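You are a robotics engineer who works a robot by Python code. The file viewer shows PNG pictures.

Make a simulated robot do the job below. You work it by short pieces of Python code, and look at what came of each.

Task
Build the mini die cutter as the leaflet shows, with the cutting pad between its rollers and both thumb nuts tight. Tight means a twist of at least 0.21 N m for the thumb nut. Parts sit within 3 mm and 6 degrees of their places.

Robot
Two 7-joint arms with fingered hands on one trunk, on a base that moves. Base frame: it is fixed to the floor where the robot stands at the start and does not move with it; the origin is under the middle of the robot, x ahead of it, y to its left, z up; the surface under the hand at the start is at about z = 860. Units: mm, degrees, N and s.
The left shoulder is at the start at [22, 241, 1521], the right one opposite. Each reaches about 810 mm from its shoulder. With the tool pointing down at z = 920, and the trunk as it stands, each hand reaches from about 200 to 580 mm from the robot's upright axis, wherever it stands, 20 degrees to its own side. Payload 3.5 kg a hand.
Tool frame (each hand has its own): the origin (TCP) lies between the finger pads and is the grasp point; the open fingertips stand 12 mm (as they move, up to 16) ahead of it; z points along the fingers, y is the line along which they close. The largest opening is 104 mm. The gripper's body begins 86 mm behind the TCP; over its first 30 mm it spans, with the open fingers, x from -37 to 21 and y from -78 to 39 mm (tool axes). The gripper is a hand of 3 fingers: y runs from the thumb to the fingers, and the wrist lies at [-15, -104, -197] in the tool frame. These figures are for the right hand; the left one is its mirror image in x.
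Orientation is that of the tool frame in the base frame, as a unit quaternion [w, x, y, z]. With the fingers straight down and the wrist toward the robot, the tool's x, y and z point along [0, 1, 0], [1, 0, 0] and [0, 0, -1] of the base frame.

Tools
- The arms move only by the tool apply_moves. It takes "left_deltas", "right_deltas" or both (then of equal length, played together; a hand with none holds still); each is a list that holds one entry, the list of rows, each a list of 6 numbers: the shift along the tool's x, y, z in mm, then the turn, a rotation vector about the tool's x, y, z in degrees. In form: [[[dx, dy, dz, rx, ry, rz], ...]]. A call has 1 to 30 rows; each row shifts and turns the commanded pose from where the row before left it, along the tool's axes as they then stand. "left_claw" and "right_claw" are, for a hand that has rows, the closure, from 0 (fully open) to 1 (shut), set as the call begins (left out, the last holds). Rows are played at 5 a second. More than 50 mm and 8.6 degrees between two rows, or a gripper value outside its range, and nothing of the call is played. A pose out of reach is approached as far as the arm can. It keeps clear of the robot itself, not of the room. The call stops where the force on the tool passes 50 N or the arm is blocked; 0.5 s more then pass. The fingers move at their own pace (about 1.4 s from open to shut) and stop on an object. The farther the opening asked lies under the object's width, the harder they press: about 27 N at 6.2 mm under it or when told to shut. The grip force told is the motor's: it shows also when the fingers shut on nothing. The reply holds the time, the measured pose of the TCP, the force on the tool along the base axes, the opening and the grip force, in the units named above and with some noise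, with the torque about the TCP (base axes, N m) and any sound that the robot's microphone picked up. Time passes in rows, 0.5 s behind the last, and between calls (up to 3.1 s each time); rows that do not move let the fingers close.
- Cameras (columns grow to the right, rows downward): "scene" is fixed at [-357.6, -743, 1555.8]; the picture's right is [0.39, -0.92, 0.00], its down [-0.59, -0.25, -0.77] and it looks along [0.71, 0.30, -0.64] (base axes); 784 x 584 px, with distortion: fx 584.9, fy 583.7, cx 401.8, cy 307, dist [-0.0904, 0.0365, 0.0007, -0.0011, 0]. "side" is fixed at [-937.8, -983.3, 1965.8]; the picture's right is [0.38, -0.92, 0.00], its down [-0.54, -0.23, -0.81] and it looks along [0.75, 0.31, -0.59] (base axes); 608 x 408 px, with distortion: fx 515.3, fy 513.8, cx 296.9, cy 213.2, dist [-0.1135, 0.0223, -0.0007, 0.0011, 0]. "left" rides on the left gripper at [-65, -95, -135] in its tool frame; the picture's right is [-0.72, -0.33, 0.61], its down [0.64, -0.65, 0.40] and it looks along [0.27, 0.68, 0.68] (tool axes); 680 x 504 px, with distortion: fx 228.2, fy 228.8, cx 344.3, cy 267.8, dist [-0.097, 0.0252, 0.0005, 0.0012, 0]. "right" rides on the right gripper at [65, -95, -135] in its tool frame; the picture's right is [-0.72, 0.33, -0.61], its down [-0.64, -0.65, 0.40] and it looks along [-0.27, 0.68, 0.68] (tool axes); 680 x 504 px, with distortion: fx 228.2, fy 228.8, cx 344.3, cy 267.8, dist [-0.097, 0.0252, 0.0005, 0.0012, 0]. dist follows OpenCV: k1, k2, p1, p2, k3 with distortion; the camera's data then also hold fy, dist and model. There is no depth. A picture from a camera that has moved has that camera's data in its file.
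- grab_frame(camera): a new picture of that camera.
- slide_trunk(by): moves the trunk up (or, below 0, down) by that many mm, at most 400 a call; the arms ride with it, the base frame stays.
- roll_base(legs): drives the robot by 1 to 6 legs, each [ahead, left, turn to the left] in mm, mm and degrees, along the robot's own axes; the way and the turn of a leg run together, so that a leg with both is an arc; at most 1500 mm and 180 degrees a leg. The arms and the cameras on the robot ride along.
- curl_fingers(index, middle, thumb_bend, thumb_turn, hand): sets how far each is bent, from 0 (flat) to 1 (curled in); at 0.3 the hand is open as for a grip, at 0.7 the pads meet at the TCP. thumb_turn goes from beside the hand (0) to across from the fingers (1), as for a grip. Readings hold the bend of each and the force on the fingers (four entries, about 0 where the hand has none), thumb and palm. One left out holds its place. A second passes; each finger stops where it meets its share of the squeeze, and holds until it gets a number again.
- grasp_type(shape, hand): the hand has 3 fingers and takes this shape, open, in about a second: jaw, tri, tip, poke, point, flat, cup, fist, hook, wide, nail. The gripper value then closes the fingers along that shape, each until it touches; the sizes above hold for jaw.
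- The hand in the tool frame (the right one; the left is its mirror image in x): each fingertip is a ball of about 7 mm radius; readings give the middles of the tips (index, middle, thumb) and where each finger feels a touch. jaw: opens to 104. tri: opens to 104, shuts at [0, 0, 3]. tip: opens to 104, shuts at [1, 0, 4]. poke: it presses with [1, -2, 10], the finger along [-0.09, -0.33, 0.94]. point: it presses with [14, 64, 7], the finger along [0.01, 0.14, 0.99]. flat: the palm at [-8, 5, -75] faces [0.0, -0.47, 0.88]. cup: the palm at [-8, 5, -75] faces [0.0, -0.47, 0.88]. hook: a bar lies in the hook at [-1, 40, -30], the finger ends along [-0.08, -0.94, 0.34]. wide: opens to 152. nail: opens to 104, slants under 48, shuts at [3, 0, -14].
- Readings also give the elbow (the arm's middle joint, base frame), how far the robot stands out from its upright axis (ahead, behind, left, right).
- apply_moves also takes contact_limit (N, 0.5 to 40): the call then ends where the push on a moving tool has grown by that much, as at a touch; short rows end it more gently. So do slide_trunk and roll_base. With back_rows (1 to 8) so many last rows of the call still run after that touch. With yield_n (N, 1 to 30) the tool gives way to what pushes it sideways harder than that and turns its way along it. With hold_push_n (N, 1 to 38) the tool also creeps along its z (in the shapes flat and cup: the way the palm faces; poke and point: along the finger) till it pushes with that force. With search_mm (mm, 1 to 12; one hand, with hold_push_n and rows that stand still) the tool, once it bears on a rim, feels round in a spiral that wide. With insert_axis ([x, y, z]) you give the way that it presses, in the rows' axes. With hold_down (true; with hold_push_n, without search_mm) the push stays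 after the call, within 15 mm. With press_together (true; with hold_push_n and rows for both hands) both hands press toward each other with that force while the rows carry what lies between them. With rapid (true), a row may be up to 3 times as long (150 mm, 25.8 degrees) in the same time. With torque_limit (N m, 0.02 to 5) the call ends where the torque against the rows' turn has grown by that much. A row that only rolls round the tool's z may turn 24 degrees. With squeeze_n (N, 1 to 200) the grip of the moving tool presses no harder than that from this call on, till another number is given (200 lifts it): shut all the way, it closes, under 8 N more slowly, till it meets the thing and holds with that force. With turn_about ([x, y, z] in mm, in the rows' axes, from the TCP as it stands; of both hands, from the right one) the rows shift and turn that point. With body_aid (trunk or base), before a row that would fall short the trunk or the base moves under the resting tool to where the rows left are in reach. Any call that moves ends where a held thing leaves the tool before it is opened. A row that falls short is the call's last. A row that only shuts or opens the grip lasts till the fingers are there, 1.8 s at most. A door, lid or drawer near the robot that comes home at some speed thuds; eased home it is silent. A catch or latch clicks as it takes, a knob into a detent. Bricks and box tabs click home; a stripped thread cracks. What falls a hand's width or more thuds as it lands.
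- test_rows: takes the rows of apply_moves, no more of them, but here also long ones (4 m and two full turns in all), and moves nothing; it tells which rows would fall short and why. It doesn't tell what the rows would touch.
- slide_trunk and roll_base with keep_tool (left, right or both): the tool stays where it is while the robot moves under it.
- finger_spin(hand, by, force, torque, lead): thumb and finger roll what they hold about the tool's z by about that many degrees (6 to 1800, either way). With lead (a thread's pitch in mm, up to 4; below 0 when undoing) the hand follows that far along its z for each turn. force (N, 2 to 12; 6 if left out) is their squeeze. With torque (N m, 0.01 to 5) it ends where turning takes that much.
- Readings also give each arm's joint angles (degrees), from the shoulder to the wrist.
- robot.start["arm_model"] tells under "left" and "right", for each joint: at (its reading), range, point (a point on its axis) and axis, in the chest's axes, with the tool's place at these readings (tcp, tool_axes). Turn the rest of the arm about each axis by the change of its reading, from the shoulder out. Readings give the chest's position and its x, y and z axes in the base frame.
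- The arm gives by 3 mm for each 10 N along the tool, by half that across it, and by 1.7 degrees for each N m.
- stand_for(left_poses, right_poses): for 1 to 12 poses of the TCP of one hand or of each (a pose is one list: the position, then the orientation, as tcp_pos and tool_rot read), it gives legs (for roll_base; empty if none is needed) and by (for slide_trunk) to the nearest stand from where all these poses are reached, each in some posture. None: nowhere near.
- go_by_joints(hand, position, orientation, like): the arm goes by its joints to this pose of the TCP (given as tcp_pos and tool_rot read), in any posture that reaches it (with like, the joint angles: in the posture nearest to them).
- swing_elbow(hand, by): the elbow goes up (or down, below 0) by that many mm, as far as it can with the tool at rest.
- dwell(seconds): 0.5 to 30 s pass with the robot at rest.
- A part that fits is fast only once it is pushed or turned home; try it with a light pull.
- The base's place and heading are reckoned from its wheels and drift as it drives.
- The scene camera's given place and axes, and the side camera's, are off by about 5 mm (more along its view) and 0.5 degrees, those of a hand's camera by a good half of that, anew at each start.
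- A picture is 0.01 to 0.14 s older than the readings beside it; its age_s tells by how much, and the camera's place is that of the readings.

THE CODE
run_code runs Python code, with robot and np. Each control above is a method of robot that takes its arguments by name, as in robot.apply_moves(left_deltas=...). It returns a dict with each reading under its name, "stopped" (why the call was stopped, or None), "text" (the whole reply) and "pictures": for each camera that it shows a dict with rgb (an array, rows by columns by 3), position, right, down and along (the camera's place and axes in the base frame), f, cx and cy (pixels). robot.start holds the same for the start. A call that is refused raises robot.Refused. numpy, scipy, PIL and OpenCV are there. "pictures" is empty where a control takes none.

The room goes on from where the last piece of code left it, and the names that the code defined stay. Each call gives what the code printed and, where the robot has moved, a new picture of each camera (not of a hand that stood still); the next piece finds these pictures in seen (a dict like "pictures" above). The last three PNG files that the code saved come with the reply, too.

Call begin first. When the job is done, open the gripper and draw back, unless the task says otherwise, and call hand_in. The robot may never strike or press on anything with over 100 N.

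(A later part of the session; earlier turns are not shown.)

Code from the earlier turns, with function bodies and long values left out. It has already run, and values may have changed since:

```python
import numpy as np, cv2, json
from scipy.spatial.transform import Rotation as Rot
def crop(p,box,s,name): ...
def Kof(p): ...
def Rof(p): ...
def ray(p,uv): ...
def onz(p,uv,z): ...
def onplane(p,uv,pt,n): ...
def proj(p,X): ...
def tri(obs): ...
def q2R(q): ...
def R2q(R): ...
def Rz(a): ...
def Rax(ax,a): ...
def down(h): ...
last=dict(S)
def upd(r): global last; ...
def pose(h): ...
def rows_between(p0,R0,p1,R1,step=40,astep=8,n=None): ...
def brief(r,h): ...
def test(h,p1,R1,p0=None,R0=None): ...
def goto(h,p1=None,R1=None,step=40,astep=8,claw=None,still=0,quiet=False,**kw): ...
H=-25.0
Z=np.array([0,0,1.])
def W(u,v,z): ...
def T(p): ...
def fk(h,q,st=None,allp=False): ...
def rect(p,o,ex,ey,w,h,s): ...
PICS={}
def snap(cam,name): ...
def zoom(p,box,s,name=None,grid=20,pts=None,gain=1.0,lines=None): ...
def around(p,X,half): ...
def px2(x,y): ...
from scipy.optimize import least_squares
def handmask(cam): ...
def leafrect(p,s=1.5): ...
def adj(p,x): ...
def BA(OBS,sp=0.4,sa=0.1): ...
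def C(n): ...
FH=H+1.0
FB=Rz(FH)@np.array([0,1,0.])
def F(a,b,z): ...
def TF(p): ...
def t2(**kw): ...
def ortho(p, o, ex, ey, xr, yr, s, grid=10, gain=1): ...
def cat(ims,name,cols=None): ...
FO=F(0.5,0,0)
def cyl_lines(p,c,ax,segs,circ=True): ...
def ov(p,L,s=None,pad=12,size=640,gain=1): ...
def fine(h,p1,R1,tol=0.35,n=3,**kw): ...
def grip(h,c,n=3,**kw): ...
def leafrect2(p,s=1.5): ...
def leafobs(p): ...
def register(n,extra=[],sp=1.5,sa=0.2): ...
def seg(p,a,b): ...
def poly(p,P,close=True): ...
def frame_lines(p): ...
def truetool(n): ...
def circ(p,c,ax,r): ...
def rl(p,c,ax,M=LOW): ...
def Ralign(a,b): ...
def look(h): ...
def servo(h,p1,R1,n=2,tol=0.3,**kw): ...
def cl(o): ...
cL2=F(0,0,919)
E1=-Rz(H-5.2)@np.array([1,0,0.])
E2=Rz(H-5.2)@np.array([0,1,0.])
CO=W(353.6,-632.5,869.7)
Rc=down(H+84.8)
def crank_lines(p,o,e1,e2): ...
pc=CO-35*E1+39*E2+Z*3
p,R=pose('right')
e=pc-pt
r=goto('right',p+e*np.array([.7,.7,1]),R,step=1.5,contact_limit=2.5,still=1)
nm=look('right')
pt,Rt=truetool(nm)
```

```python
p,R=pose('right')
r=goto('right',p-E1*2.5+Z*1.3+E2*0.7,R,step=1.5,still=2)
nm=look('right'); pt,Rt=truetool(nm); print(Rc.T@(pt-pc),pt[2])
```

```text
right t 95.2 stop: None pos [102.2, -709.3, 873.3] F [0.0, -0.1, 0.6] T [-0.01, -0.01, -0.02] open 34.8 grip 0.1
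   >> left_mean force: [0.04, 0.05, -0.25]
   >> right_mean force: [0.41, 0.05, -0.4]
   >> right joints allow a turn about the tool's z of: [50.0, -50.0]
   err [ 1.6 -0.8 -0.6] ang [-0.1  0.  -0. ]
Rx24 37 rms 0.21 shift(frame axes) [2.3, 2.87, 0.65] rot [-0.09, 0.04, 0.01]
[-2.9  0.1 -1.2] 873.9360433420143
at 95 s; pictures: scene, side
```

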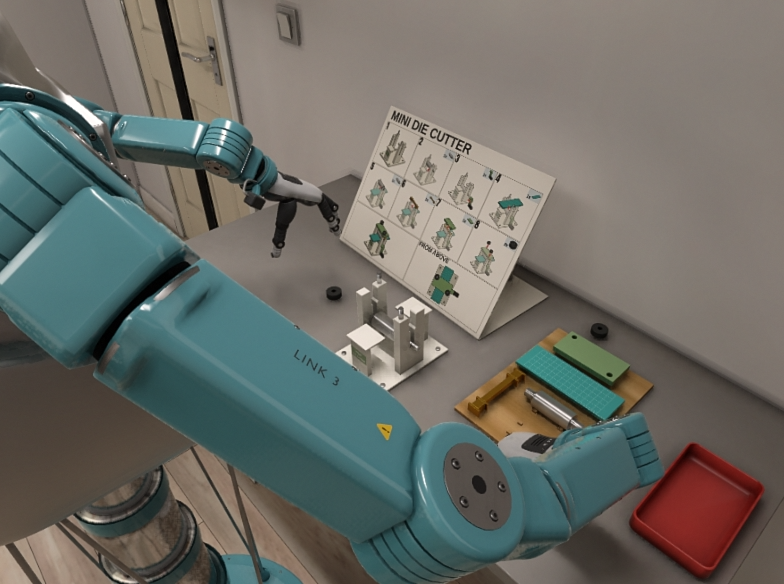

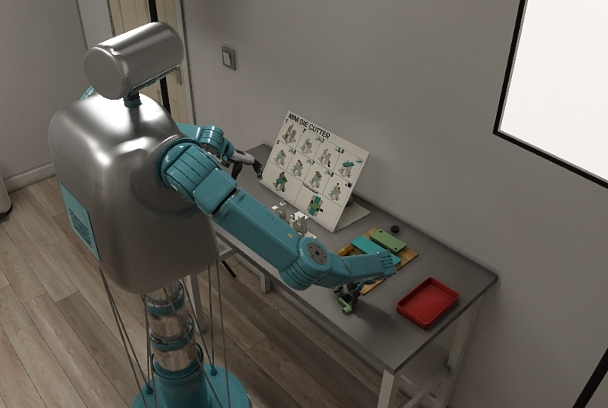

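```python
def step(h,d,n=1,still=1,rot=None,**kw):
    p,R=pose(h); rv=np.zeros(3) if rot is None else R.T@np.array(rot,float)
    rows=[[float(x) for x in np.r_[R.T@np.array(d,float)/n,rv/n]]]*n+[[0.]*6]*still
    return upd(robot.apply_moves(**{h+'_deltas':[rows]},**kw))
for d in (E1*0.3,E1*0.3):
    r=step('right',d); nm=look('right'); pt,Rt=truetool(nm); print(Rc.T@(pose('right')[0]-pc),Rc.T@(pt-pc),r['chest position'],r['right_joint angles'])
```

```text
Rx25 36 rms 0.2 shift(frame axes) [2.29, 2.91, 0.57] rot [-0.09, 0.05, 0.0]
[-0.5 -2.7 -0.5] [-2.7  0.3 -1.1] [-89.8, -215.0, 1389.6] [30.6, 46.5, -46.0, 55.5, 102.1, -66.5, -102.6]
Rx26 35 rms 0.2 shift(frame axes) [2.07, 2.79, 0.62] rot [-0.09, 0.04, 0.01]
[-0.6 -2.8 -0.5] [-2.6  0.  -1.1] [-89.8, -215.0, 1389.6] [30.6, 46.5, -46.0, 55.5, 102.1, -66.5, -102.6]
at 96 s; pictures: scene, side
```

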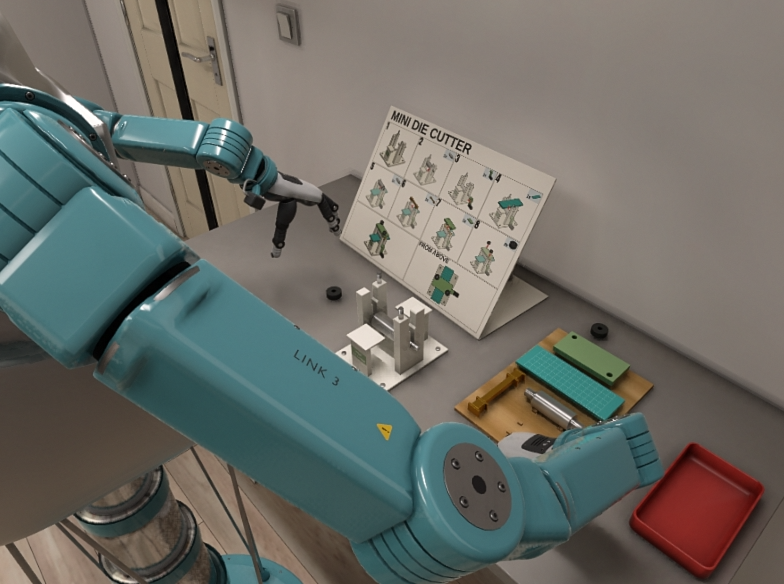

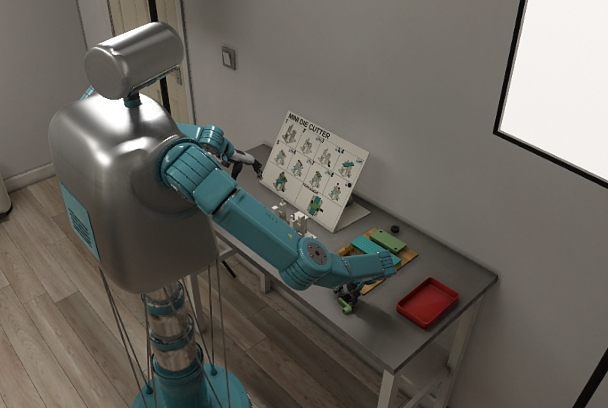

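```python
for i in range(6):
    r=step('right',E1*0.4); nm=look('right'); pt,Rt=truetool(nm); e=Rc.T@(pt-pc); print(Rc.T@(pose('right')[0]-pc),e,r['chest position'],r['right_joint angles'])
    if e[0]>-1.2: break
```

```text
Rx27 37 rms 0.17 shift(frame axes) [1.57, 2.78, 0.05] rot [0.0, 0.03, 0.02]
[-0.8 -2.2  0.2] [-2.1  0.7  0.1] [-89.8, -215.0, 1389.6] [30.4, 46.7, -46.0, 56.0, 102.1, -66.3, -102.3]
Rx28 36 rms 0.16 shift(frame axes) [2.19, 2.96, 0.07] rot [-0.08, 0.01, 0.01]
[ 1.2 -4.7 -1.3] [-0.8 -1.7 -1.3] [-89.9, -215.0, 1389.6] [30.3, 46.8, -45.9, 56.0, 102.2, -66.3, -102.5]
at 97 s; pictures: scene, side
```

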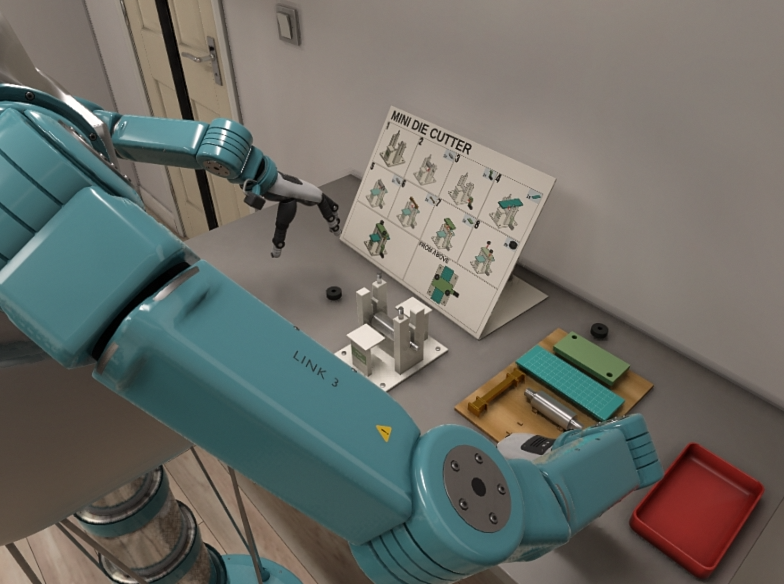

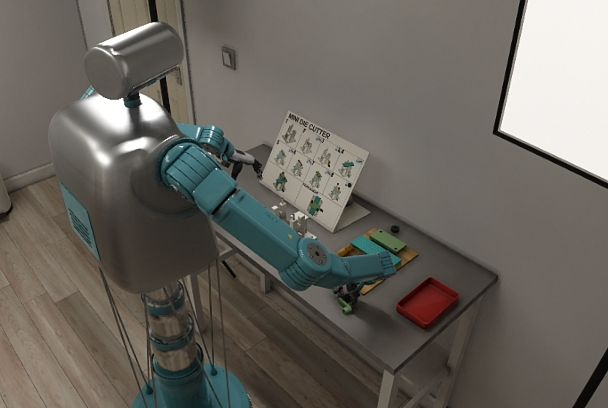

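```python
r=grip('right',1.0,n=3,squeeze_n=16)
nm=look('right'); pt,Rt=truetool(nm)
im1=ov(C(nm),crank_lines(C(nm),CO,E1,E2),gain=1.3,pad=30)
co=Rt.T@(CO-pt); c1=Rt.T@E1; c2=Rt.T@E2; print(co,c1,c2)
p,R=pose('right'); r=goto('right',p+Z*40,R,step=10,still=1); print(r['right_fingertips'])
nm=look('right'); pt,Rt=truetool(nm)
im2=ov(C(nm),crank_lines(C(nm),pt+Rt@co,Rt@c1,Rt@c2),gain=1.3,pad=30)
cat([im1,im2],'a.png')
```

```text
right t 99.0 stop: None pos [99.6, -710.1, 874.0] F [-0.1, 0.5, 0.2] T [-0.02, -0.01, -0.02] open 16.2 grip 16.1
   >> left_mean force: [0.18, 0.01, 0.04]
   >> right_mean force: [0.25, 0.06, -0.04]
   >> right_touch: [[7.1, 7.8, 2.5], [-10.3, 8.0, 2.9], [0.6, -11.9, 3.0]]
   >> right joints allow a turn about the tool's z of: [50.0, -80.0]
   tips [[7.1, 12.3, 4.2], [-10.7, 12.0, 3.2], [0.2, -17.1, 1.9]] ff [9.6, 5.0, 0.1, 0.0, 14.9, 0.1]
Rx29 35 rms 0.17 shift(frame axes) [2.27, 3.0, -0.13] rot [-0.09, 0.03, -0.0]
[ 35.9 -37.3   4.2] [ 1. -0. -0.] [ 0.  1. -0.]
right t 100.2 stop: None pos [100.0, -708.1, 914.5] F [1.1, 0.2, -0.4] T [0.02, 0.0, 0.01] open 15.7 grip 16.3
   >> right_touch: [[6.9, 8.0, 3.2], [-11.0, 8.3, 2.5], [0.3, -11.8, 3.8]]
   >> right joints allow a turn about the tool's z of: [50.0, -100.0]
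   err [0.4 2.  0.5] ang [0. 0. 0.]
[[7.1, 12.3, 4.2], [-10.7, 12.0, 3.2], [0.2, -17.1, 1.9]]
Rx30 28 rms 0.16 shift(frame axes) [0.06, 2.66, -0.16] rot [-0.04, -0.03, -0.11]
at 100 s; pictures: scene, right, side, a.png
```

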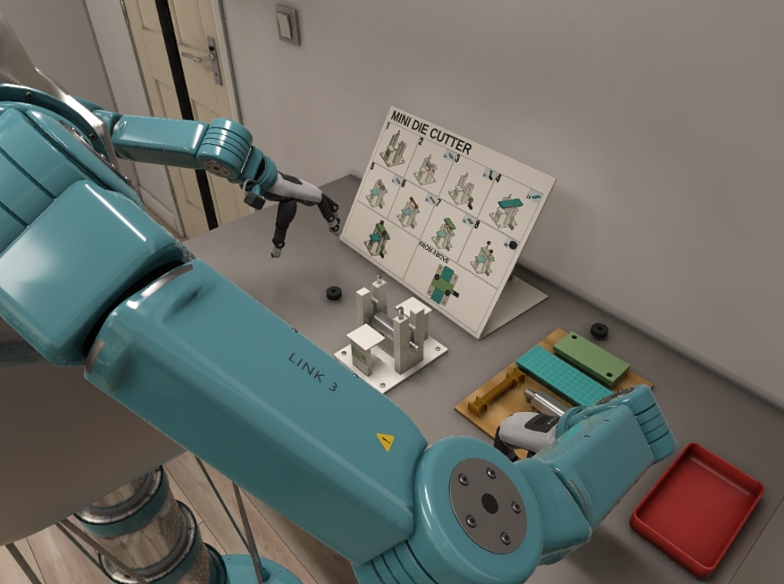

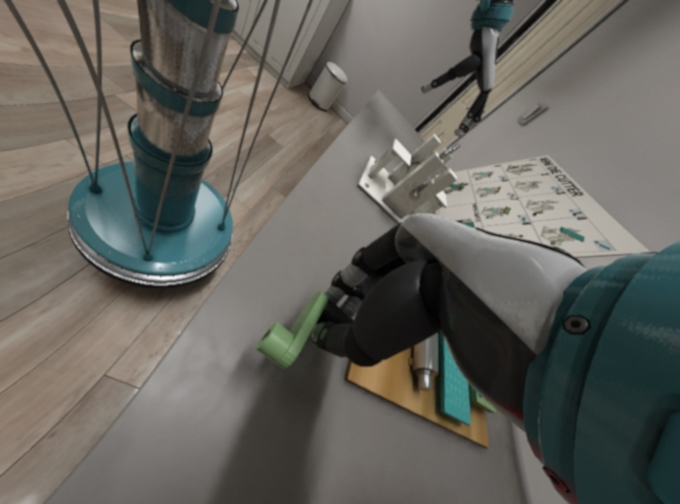

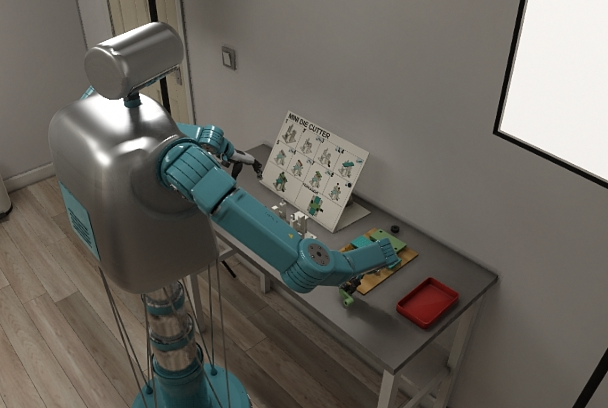

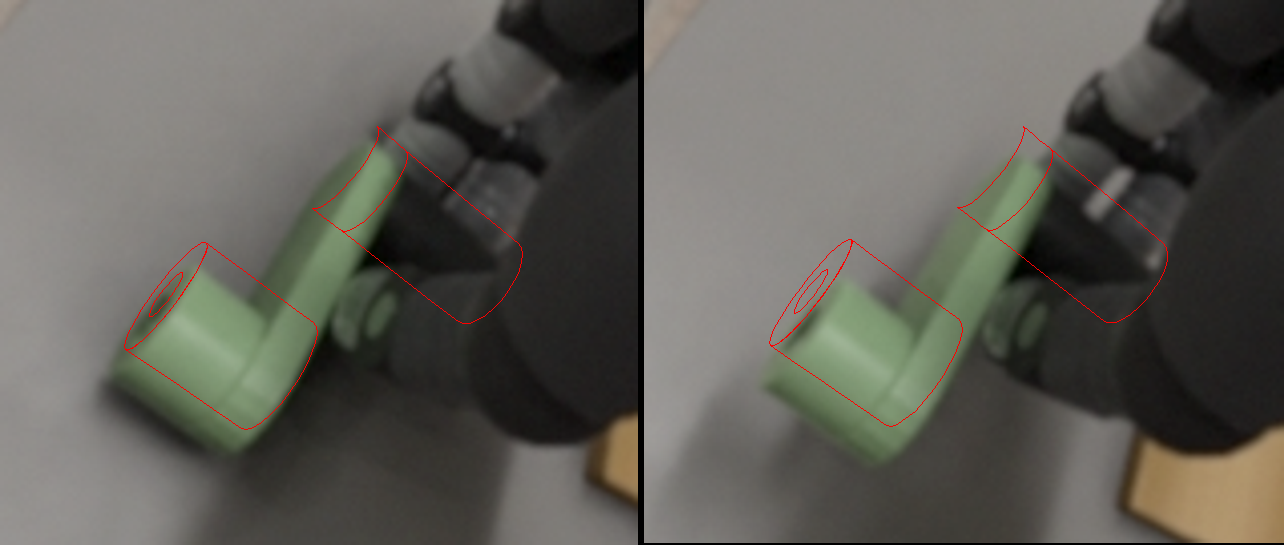

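```python
p,R=pose('right'); r=goto('right',p+Z*70,R,step=25)
r=goto('right',F(41,-130,985),down(FH),step=30)
print(test('left',W(350,-190,980),down(H+5)))
r=goto('right',F(41,-125,924),down(FH),step=20,still=1); print(r['right_fingertips'],r['right_joint angles'])
r=goto('left',W(350,-190,1000),down(H+5),still=1); print(r['left_joint angles'])
nm=look('right'); nl=look('left'); pt,Rt=truetool(nm)
cat([ov(C(n),crank_lines(C(n),pt+Rt@co,Rt@c1,Rt@c2)+cyl_lines(C(n),cL2,FB,[(-66,-52,4)]),gain=1.3,pad=20) for n in (nm,nl)],'a.png')
```

```text
right t 101.3 stop: None pos [100.4, -707.6, 983.2] F [0.4, 0.3, -0.1] T [-0.02, 0.01, 0.0] open 15.7 grip 15.9
   >> right_touch: [[7.1, 6.9, 2.4], [-10.9, 7.9, 3.5], [0.3, -12.9, 2.9]]
   >> right joints allow a turn about the tool's z of: [50.0, -120.0]
   err [ 0.4  0.5 -1.3] ang [0. 0. 0.]
right t 103.9 stop: None pos [281.2, -576.8, 987.0] F [-0.6, -0.2, 0.4] T [0.03, 0.03, -0.01] open 15.0 grip 16.2
   >> right_touch: [[4.7, 7.8, 2.6], [-10.0, 7.4, 3.1], [0.5, -12.2, 2.9]]
   >> right joints allow a turn about the tool's z of: [120.0, -120.0]
   err [ 0.5 -1.1  2. ] ang [ 0.   0.  -0.1]
every row is in reach
left fingertips at the last pose, as now bent (base frame): [[291.0, -346.0, 977.0], [298.0, -330.0, 976.0], [183.0, -300.0, 978.0]]
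right t 105.1 stop: None pos [282.6, -571.0, 921.4] F [0.3, -0.2, -0.3] T [0.02, -0.01, 0.01] open 15.0 grip 16.0
   >> right_touch: [[4.6, 7.6, 3.1], [-10.2, 8.2, 2.9], [0.1, -12.2, 2.5]]
   >> right joints allow a turn about the tool's z of: [100.0, -100.0]
   err [-0.1  0.1 -2.6] ang [-0.   0.3  0.2]
[[4.8, 13.3, 3.7], [-10.6, 11.9, 2.8], [0.5, -16.6, 3.2]] [28.1, 25.1, -47.6, 87.6, 10.2, -61.8, 46.1]
left t 106.6 stop: None pos [237.9, -321.4, 1001.3] F [-0.2, 0.2, 0.0] T [0.0, -0.07, -0.02] open 103.5 grip 0.1
   >> right_touch: [[5.3, 7.9, 3.1], [-10.4, 8.3, 3.3], [0.1, -12.6, 2.7]]
   >> left joints allow a turn about the tool's z of: [260.0, -20.0]
   err [ 1.  -1.3  1.3] ang [-0.1  0.2 -0. ]
[32.7, 20.1, -72.3, 118.4, -0.3, -100.3, 77.6]
Rx31 20 rms 0.1 shift(frame axes) [0.42, -0.45, -0.41] rot [-0.02, -0.09, -0.04]
Lx32 54 rms 0.05 shift(frame axes) [0.0, -0.3, -0.5] rot [-0.01, 0.06, -0.02]
at 107 s; pictures: scene, right, left, side, a.png
```

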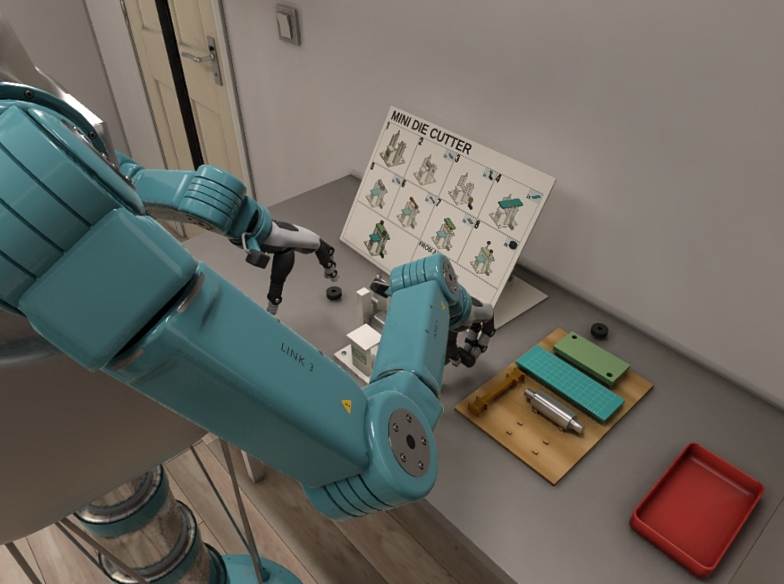

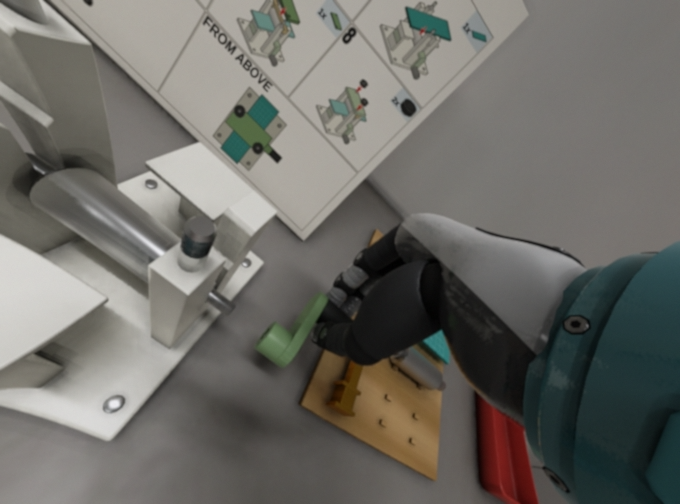

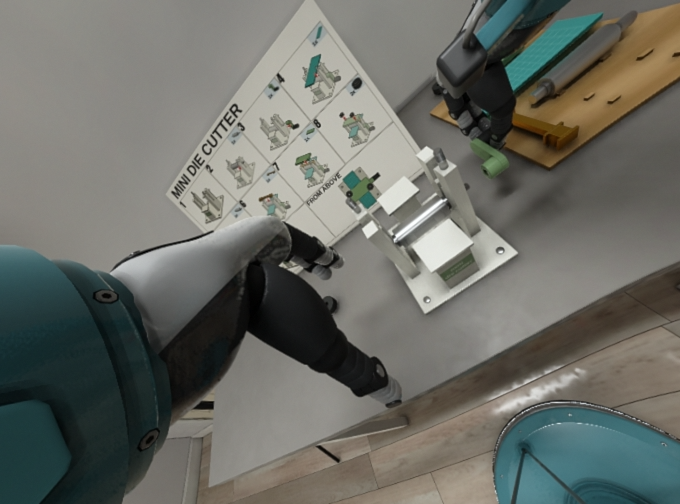

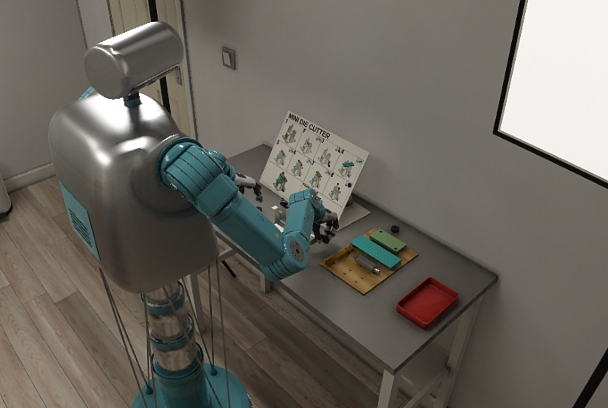

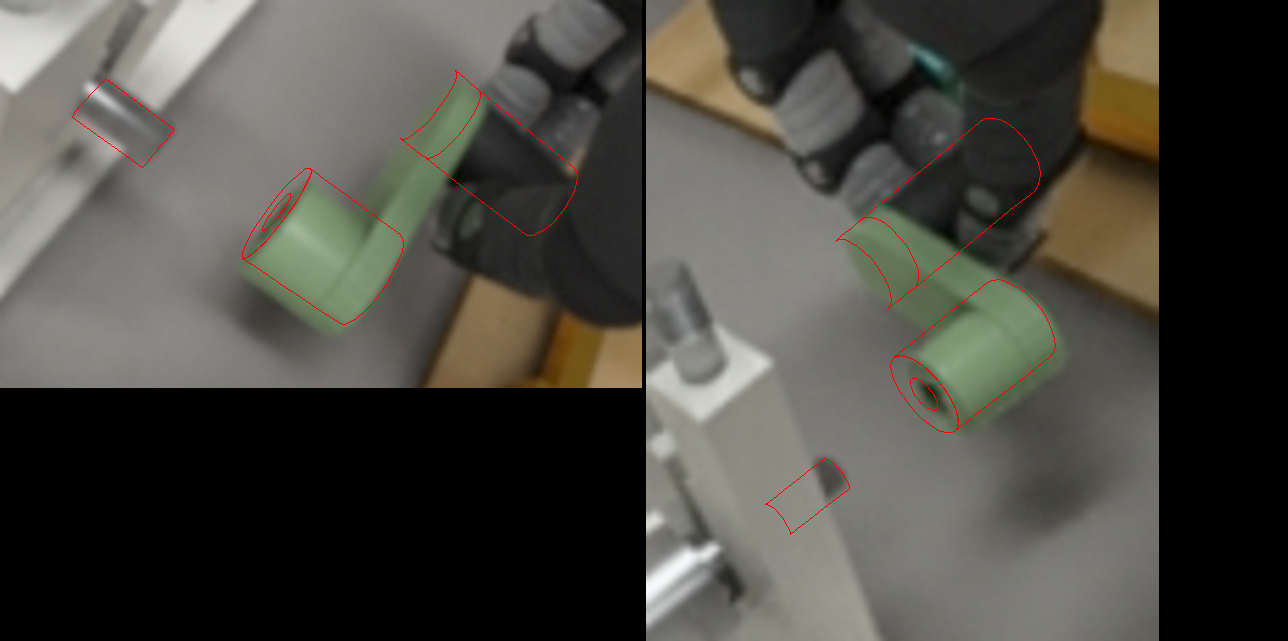

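```python
from scipy.spatial import ConvexHull
def sd_poly(P,Q):
    # signed distance of points Q to convex hull of P (neg inside)
    h=ConvexHull(P); return (Q@h.equations[:,:2].T+h.equations[:,2]).max(1)
def ring(c,e2,e3,r,n=28):
    t=np.linspace(0,2*np.pi,n,endpoint=False); return c+r*(np.cos(t)[:,None]*e2+np.sin(t)[:,None]*e3)
CG=dict(r=9.7,L=22,t=7,w=39,ra=9.5)
def crank_hulls(o,e1,e2,g=CG):
    e3=np.cross(e1,e2)
    hub=np.vstack([ring(o,e2,e3,g['r']),ring(o-e1*g['L'],e2,e3,g['r'])])
    arm=np.vstack([ring(o-e1*s+e2*t,e2,e3,g['ra']) for s in (g['L']-g['t'],g['L']) for t in (0,g['w'])])
    return [hub,arm]
def green_edge(p,X,s=4):
    uv=proj(p,X); lo=np.maximum(uv.min(0)-14,0).astype(int); hi=(uv.max(0)+14).astype(int)
    a=p['rgb'][lo[1]:hi[1],lo[0]:hi[0]].astype('f4'); g=(a[...,1]-np.maximum(a[...,0],a[...,2]*1.0))
    g=cv2.resize(g,None,fx=s,fy=s,interpolation=cv2.INTER_CUBIC); th=0.5*np.percentile(g[g>8],60)
    cs,_=cv2.findContours((g>th).astype('u1'),cv2.RETR_EXTERNAL,cv2.CHAIN_APPROX_NONE); c=max(cs,key=len)[::3,0]
    return (c+.5)/s-.5+lo
def fit_crank(ns,o,e1,e2,sig=(4,4,4,6,6,6),show='a.png'):
    R0=np.array([e1,e2,np.cross(e1,e2)]).T; ps=[C(n) for n in ns]
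    ed=[green_edge(p,np.vstack(crank_hulls(o,e1,e2))) for p in ps]
    def un(x): R=R0@Rot.from_rotvec(np.radians(x[3:6])).as_matrix(); return o+R0@x[:3],R[:,0],R[:,1]
    def f(x):
        hs=crank_hulls(*un(x)); r=[]
        for i,(p,Q) in enumerate(zip(ps,ed)): r.append((np.min([sd_poly(proj(p,h),Q) for h in hs],0)-x[6+i])/0.6)
        return np.r_[np.concatenate(r),x[:6]/np.array(sig),x[6:]/0.3]
    r=least_squares(f,np.zeros(6+len(ps)),loss='soft_l1'); r=least_squares(f,r.x,loss='cauchy')
    res=un(r.x); print('fit',np.round(r.x,2).tolist())
    ims=[]
    for p,Q in zip(ps,ed):
        L=crank_lines(p,*res)+cyl_lines(p,cL2,FB,[(-66,-52,4)])
        for h in crank_hulls(*res): uv=proj(p,h); v=ConvexHull(uv).vertices; L.append(uv[np.r_[v,v[0]]])
        ims.append(ov(p,L,gain=1.3,pad=15))
    cat(ims,show); return res
o,e1,e2=fit_crank([nm,nl],pt+Rt@co,Rt@c1,Rt@c2)
print(TF(o),np.round(TF(FO+e1),3).tolist(),np.round(TF(FO+e2),3).tolist())
co=Rt.T@(o-pt);c1=Rt.T@e1;c2=Rt.T@e2; print(co,np.round(c1,3).tolist(),np.round(c2,3).tolist(),'handle',co-35*c1+39*c2)
```

```text
fit [-0.28, -1.68, 0.89, -2.65, -3.92, 3.25, -0.38, -0.01]
[  2.3 -89.8 916.3] [0.052, 0.997, -0.064] [0.998, -0.049, 0.05]
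[ 35.6 -39.    5.1] [0.997, 0.056, 0.063] [-0.053, 0.997, -0.052] handle [-1.3 -2.1  0.9]
at 107 s; pictures: a.png
```

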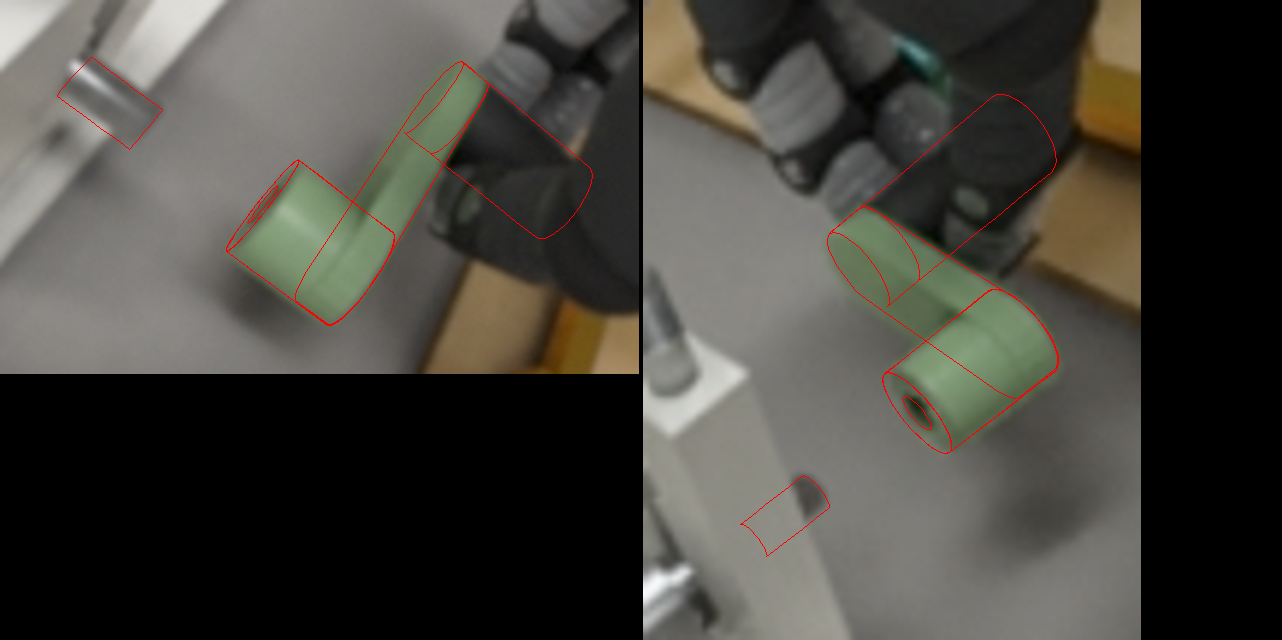

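```python
def move_obj(h,o,e1,o1,e11,**kw):
    p,R=pose(h); M=Ralign(e1,e11); nm_=LASTN[h]; pt,Rt=truetool(nm_)
    p1=o1+M@(pt-o); return goto(h,p+(p1-pt),M@R,**kw)
LASTN={'right':nm,'left':nl}
def meas_crank():
    global o,e1,e2,co,c1,c2
    nm=look('right'); nl=look('left'); LASTN.update(right=nm,left=nl); pt,Rt=truetool(nm)
    o,e1,e2=fit_crank([nm,nl],pt+Rt@co,Rt@c1,Rt@c2,sig=(2,2,2,3,3,3))
    co=Rt.T@(o-pt);c1=Rt.T@e1;c2=Rt.T@e2
    print('hub',TF(o),np.round(TF(FO+e1),3).tolist(),np.round(TF(FO+e2),3).tolist(),'inhand',co)
r=move_obj('right',o,e1,F(0,-73,919),FB,step=4,astep=1.5,still=1,contact_limit=4)
meas_crank()
```

```text
right t 108.0 stop: None pos [290.0, -554.8, 924.2] F [-0.2, 0.0, -0.1] T [-0.04, -0.02, 0.01] open 14.5 grip 15.8
   >> right_touch: [[4.6, 7.8, 2.6], [-10.2, 7.6, 4.2], [0.3, -12.1, 2.5]]
   >> right joints allow a turn about the tool's z of: [110.0, -100.0]
   err [-0.  -0.8  1.8] ang [ 0.1 -0.1 -0. ]
Rx33 27 rms 0.1 shift(frame axes) [1.3, -0.47, -0.07] rot [0.05, -0.09, 0.09]
Lx34 54 rms 0.05 shift(frame axes) [-0.7, 0.15, 0.14] rot [0.03, 0.03, 0.01]
fit [-2.6, -1.55, 3.56, 1.23, -6.96, -0.74, -0.33, -0.18]
hub [  0.  -76.1 917.7] [-0.007, 0.993, -0.117] [1.0, 0.01, 0.027] inhand [ 32.9 -40.6   8.5]
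at 108 s; pictures: scene, right, side, a.png
```

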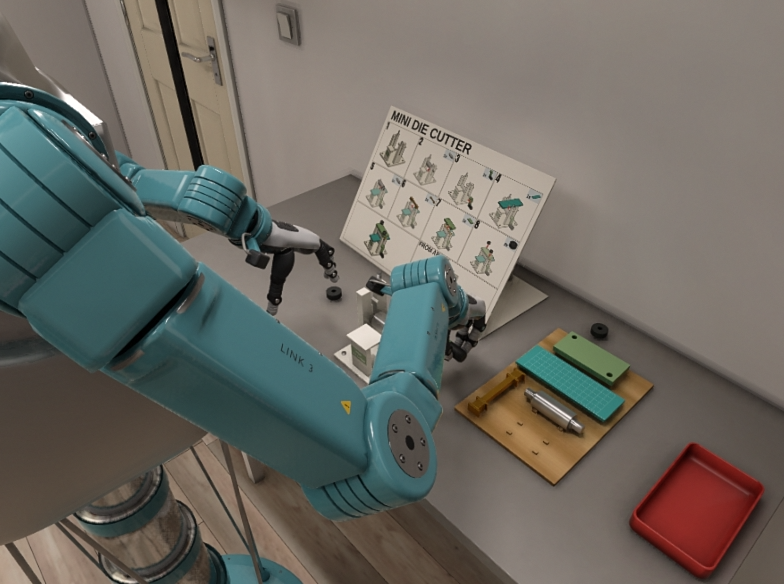

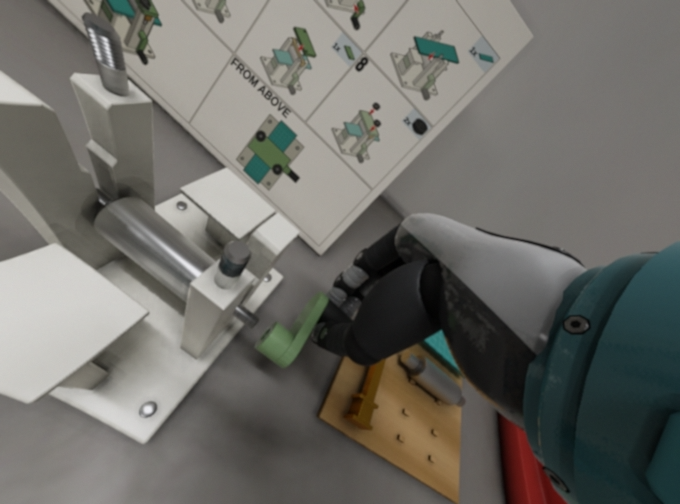

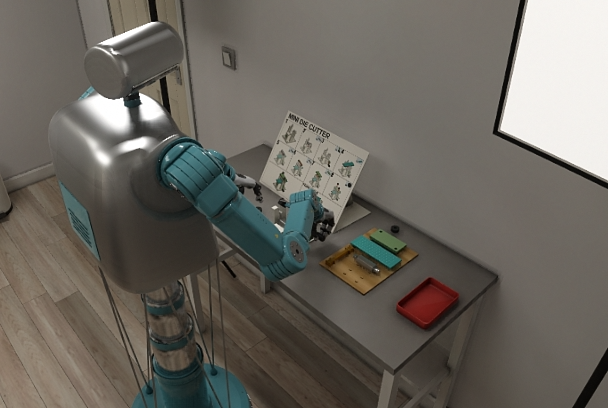

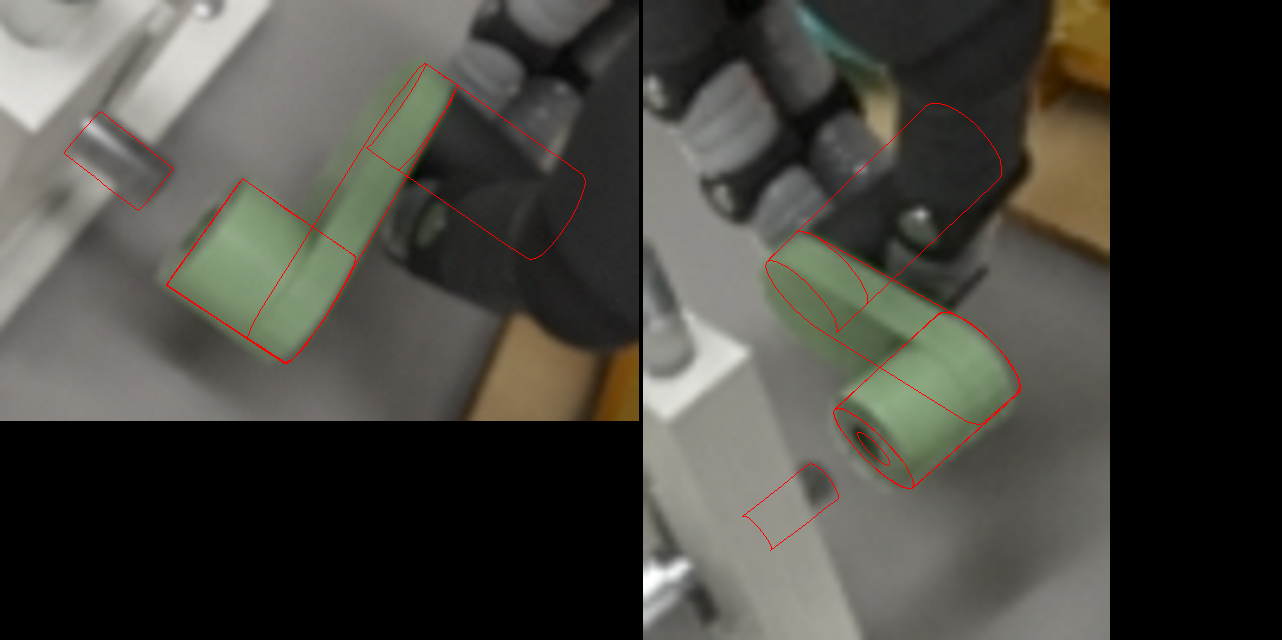

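```python
from scipy.ndimage import map_coordinates, gaussian_filter
def outline_pts(p,hulls,stepmm=1.2):
    # 3D points on the silhouette of a union of convex hulls, with index pairs for re-evaluation
    out=[]; uvs=[proj(p,h) for h in hulls]
    for k,(h,uv) in enumerate(zip(hulls,uvs)):
        v=ConvexHull(uv).vertices
        for i,j in zip(v,np.roll(v,-1)):
            d=uv[j]-uv[i]; L=np.linalg.norm(d); n=np.array([d[1],-d[0]])/L; m=max(1,int(L/1.5))
            for t in (np.arange(m)+.5)/m:
                q=uv[i]+t*d
                if all(sd_poly(u2,q[None])[0]>0.7 for kk,u2 in enumerate(uvs) if kk!=k): out.append((k,i,j,t,n[0],n[1]))
    return out
def edge_fit(ns,hullfun,nx,sig,x0=None,rng=(3,2,1.5),pts=[],keep=None,minq=4):
    ps=[C(n) if isinstance(n,str) else n for n in ns]; x=np.zeros(nx) if x0 is None else np.array(x0,float)
    ims=[gaussian_filter(p['rgb'].astype('f4'),(0.5,0.5,0)) for p in ps]
    for R_ in rng:
        hs=hullfun(x); data=[]
        for ip,(p,im) in enumerate(zip(ps,ims)):
            O=np.array(outline_pts(p,hs)); k,i,j=O[:,:3].astype(int).T; t=O[:,3:4]; N=O[:,4:]
            off=np.cumsum([0]+[len(h) for h in hs]); I=off[k]+i; J=off[k]+j; A=np.vstack(hs); X=A[I]*(1-t)+A[J]*t; q=proj(p,X)
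            ss=np.arange(-R_-.25,R_+.3,0.25); Q=q[:,None]+N[:,None]*ss[None,:,None]
            prof=np.stack([map_coordinates(im[...,c],[Q[...,1],Q[...,0]],order=3,mode='nearest') for c in range(3)],-1)
            g=np.gradient(prof,0.25,axis=1); gm=g.mean(-1); g=np.sqrt(gm**2+6*((g-gm[...,None])**2).sum(-1))
            b=g.argmax(1); ok=(b>0)&(b<len(ss)-1)&(g.max(1)>minq)
            if keep is not None: ok&=keep(ip,X,q)
            data.append((I[ok],J[ok],t[ok],N[ok],(q+N*ss[b][:,None])[ok]))
        def f(x):
            A=np.vstack(hullfun(x)); r=[((proj(p,A[I]*(1-t)+A[J]*t)-Q)*N).sum(1)/0.5 for p,(I,J,t,N,Q) in zip(ps,data) if len(I)]
            r+=[(proj(ps[ip],fn(x))[0]-uv)/0.15 for ip,fn,uv in pts]
            return np.r_[np.concatenate(r),x/np.array(sig)]
        r=least_squares(f,x,loss='cauchy'); x=r.x
    print('edge fit',np.round(x,2).tolist(),'n',[len(d[0]) for d in data],'med',round(float(np.median(abs(f(x))))*.5,2))
    return x
def hull_lines(p,hs):
    L=[]
    for h in hs: uv=proj(p,h); v=ConvexHull(uv).vertices; L.append(uv[np.r_[v,v[0]]])
    return L
co0=np.array([35.6,-39,5.1]);c10=np.array([1,0.05,0.02]);c10/=np.linalg.norm(c10);c20=np.array([-.05,1,-.04]);c20-=c10*(c10@c20);c20/=np.linalg.norm(c20)
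def crank_fit2(ns,pt,Rt,co,c1,c2,geo=False):
    o=pt+Rt@co; R0=Rt@np.array([c1,c2,np.cross(c1,c2)]).T
    def un(x): R=R0@Rot.from_rotvec(np.radians(x[3:6])).as_matrix(); return o+R0@x[:3],R[:,0],R[:,1]
    def gg(x): return dict(r=CG['r']+x[6],L=CG['L']+x[7],t=CG['t']+x[8],w=CG['w']+x[9],ra=CG['ra']+x[10])
    x=edge_fit(ns,lambda x:crank_hulls(*un(x),g=gg(x)),11,[2,2,2,3,3,3]+[.5 if geo else .01]*5)
    res=un(x); print('hub',TF(res[0]),np.round(TF(FO+res[1]),3).tolist(),np.round(TF(FO+res[2]),3).tolist(),'inhand',Rt.T@(res[0]-pt),np.round(Rt.T@res[1],3).tolist())
    im=[ov(C(n),hull_lines(C(n),crank_hulls(*res,g=gg(x)))+[circ(C(n),res[0],res[1],4)]+cyl_lines(C(n),cL2,FB,[(-66,-52,4)]),gain=1.3,pad=8) for n in ns]
    return res,gg(x),im
ims=[]
for a,b in (('Rx31','Lx32'),('Rx33','Lx34')):
    pt,Rt=truetool(a); res,g,im=crank_fit2([a,b],pt,Rt,co0,c10,c20,geo=True); ims+=im; print(g)
cat(ims,'a.png',2)
```

```text
edge fit [-1.29, -0.26, -0.34, -1.94, 1.51, -0.32, 0.24, -1.83, -0.19, -0.08, 0.22] n [113, 66] med 0.23
hub [  2.  -91.1 916.6] [0.039, 0.999, 0.005] [0.997, -0.039, 0.071] inhand [ 34.3 -39.3   4.8] [0.999, 0.043, -0.006]
{'r': np.float64(9.937584182851678), 'L': np.float64(20.169820260750846), 't': np.float64(6.812265586271133), 'w': np.float64(38.923763276588474), 'ra': np.float64(9.7246057591509)}
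edge fit [-2.49, -2.45, 0.41, -0.53, 2.82, -0.51, 0.25, -1.98, -0.01, 0.08, 0.27] n [106, 63] med 0.22
hub [ -1.  -76.  920.7] [-0.016, 0.995, 0.096] [0.999, 0.011, 0.047] inhand [ 33.2 -41.5   5.5] [0.999, 0.039, -0.029]
{'r': np.float64(9.947794658601323), 'L': np.float64(20.017433091645355), 't': np.float64(6.985218385702925), 'w': np.float64(39.08262186694249), 'ra': np.float64(9.769539111010895)}
at 108 s; pictures: a.png
```

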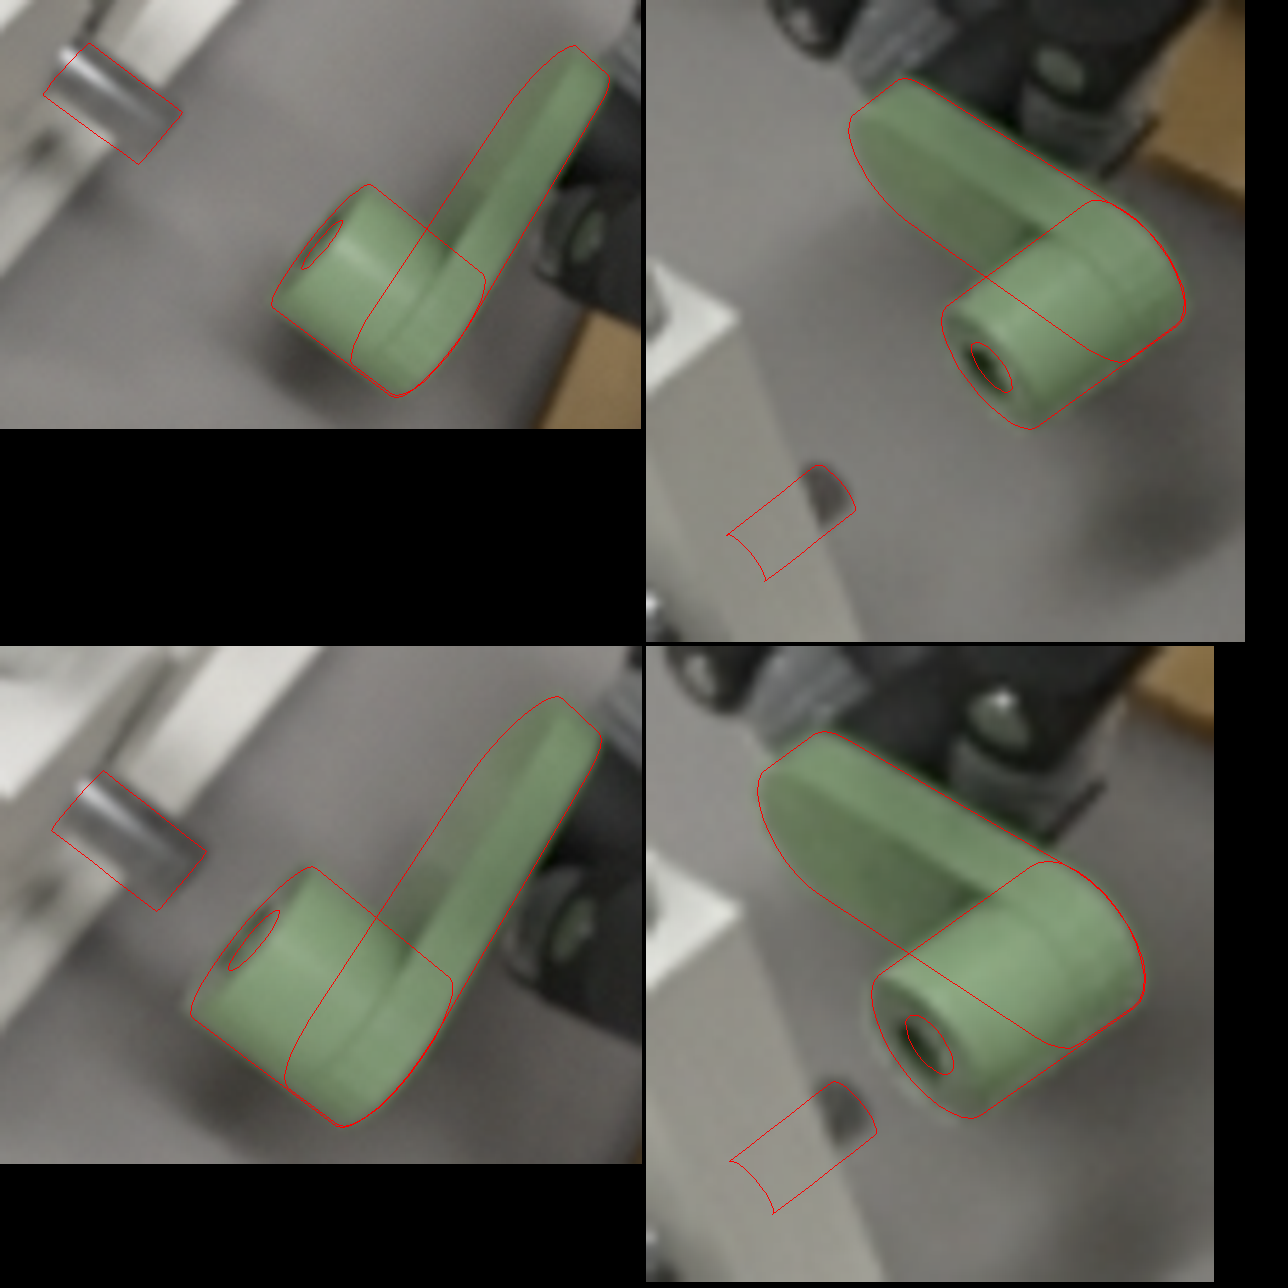

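```python
n3=look('right'); l3=look('left')
cat([zoom(PICS[n],(245,280,365,380),5,grid=10,gain=1.3) for n in ('Rx30','Rx31','Rx33',n3)],'a.png',2)
print(last['right_fingertips'],last['right_opening'])
```

```text
Rx35 27 rms 0.1 shift(frame axes) [1.3, -0.47, -0.07] rot [0.05, -0.09, 0.09]
Lx36 54 rms 0.04 shift(frame axes) [-0.7, 0.16, 0.15] rot [0.03, 0.03, 0.01]
[[4.8, 13.3, 3.7], [-11.0, 12.7, 4.3], [0.5, -16.6, 3.2]] 14.5
at 108 s; pictures: a.png
```

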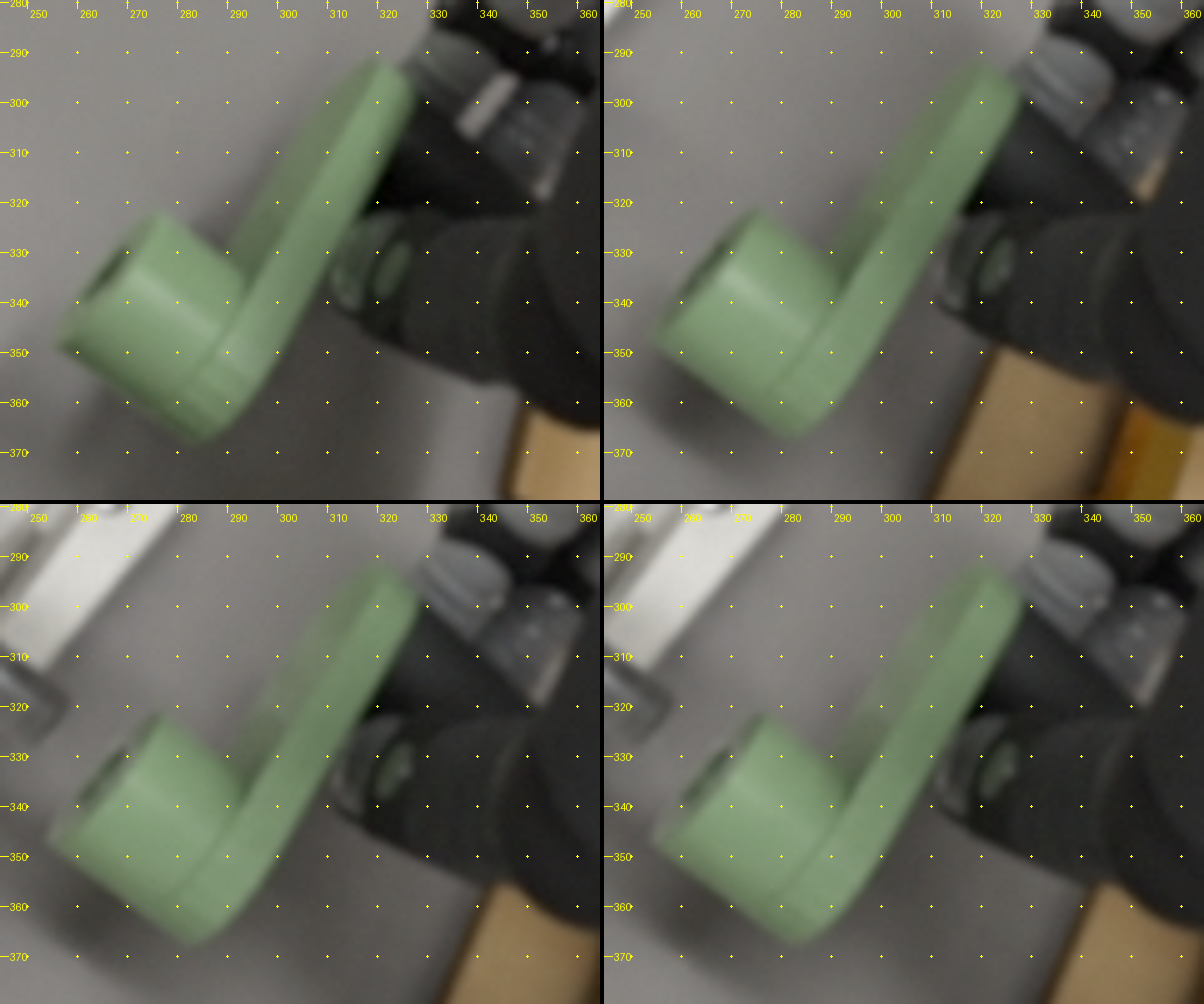

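```python
r=robot.grab_frame(camera='right'); print(r.keys()); print(r['text'][:300])
for cam in ('right','left'):
    for n,p in PICS.items():
        if p.get('cam')==cam and 'tool' in p:
            t,R=p['tool']; print(n,R.T@(p['position']-t),end='; ')
    print()
```

```text
dict_keys(['stopped', 'text', 'taken', 'pictures'])
taken
R1 [  63.3  -95.1 -134.2]; R2 [  65.   -94.2 -134.9]; R3 [  63.7  -94.3 -133.7]; R4 [  63.8  -95.6 -134.2]; R5 [  62.5  -95.  -133.5]; R6 [  63.3  -94.2 -133.8]; R7 [  63.8  -95.2 -134.3]; R8 [  63.9  -95.6 -133.5]; R9 [  63.2  -94.2 -133.4]; R10 [  63.9  -95.2 -133.2]; R11 [  63.8  -95.2 -133.3]; Rx1 [  63.8  -95.2 -133.3]; Rx2 [  62.9  -95.6 -133.8]; Rx3 [  62.9  -95.  -134.3]; Rx4 [  62.9  -95.  -134.3]; Rx5 [  63.7  -95.3 -134.4]; Rx6 [  62.7  -94.5 -135.5]; Rx7 [  62.8  -94.9 -133.2]; Rx9 [  64.   -93.5 -133.6]; Rx10 [  65.   -95.2 -135.1]; Rx11 [  63.3  -95.7 -133.7]; Rx13 [  63.7  -96.  -133.8]; Rx16 [  63.6  -94.1 -136.1]; Rx18 [  63.   -94.  -135.4]; Rx20 [  63.3  -94.7 -133.8]; R12 [  64.   -95.7 -134. ]; Rx21 [  65.4  -96.5 -134.7]; Rx22 [  63.   -95.5 -133. ]; Rx23 [  61.1  -95.5 -135.4]; Rx24 [  64.4  -96.  -133.2]; Rx25 [  64.3  -96.  -133.2]; Rx26 [  64.4  -96.  -133.2]; Rx27 [  64.7  -96.  -134.5]; Rx28 [  64.8  -95.  -133.3]; Rx29 [  64.8  -94.9 -133.3]; Rx30 [  62.8  -95.9 -132.7]; Rx31 [  63.8  -93.5 -135.1]; Rx33 [  63.4  -95.4 -133. ]; Rx35 [  63.4  -95.4 -133. ]; 
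L1 [ -63.9  -95.2 -135.6]; L2 [ -66.   -96.6 -134.3]; L3 [ -64.1  -95.  -135.3]; L4 [ -64.8  -95.  -134.9]; L5 [ -66.   -95.  -136.4]; L6 [ -64.7  -94.9 -135.3]; Lx8 [ -66.9  -95.5 -134.5]; Lx12 [ -64.6  -95.3 -135.4]; Lx14 [ -64.2  -95.5 -135.3]; Lx15 [ -63.9  -95.6 -135.9]; Lx17 [ -63.9  -95.6 -136. ]; Lx19 [ -65.4  -94.8 -135.5]; Lx32 [ -63.7  -95.8 -136.3]; Lx34 [ -65.7  -94.1 -135. ]; Lx36 [ -65.7  -94.1 -135. ];
at 108 s; pictures: none, as the robot has not moved
```

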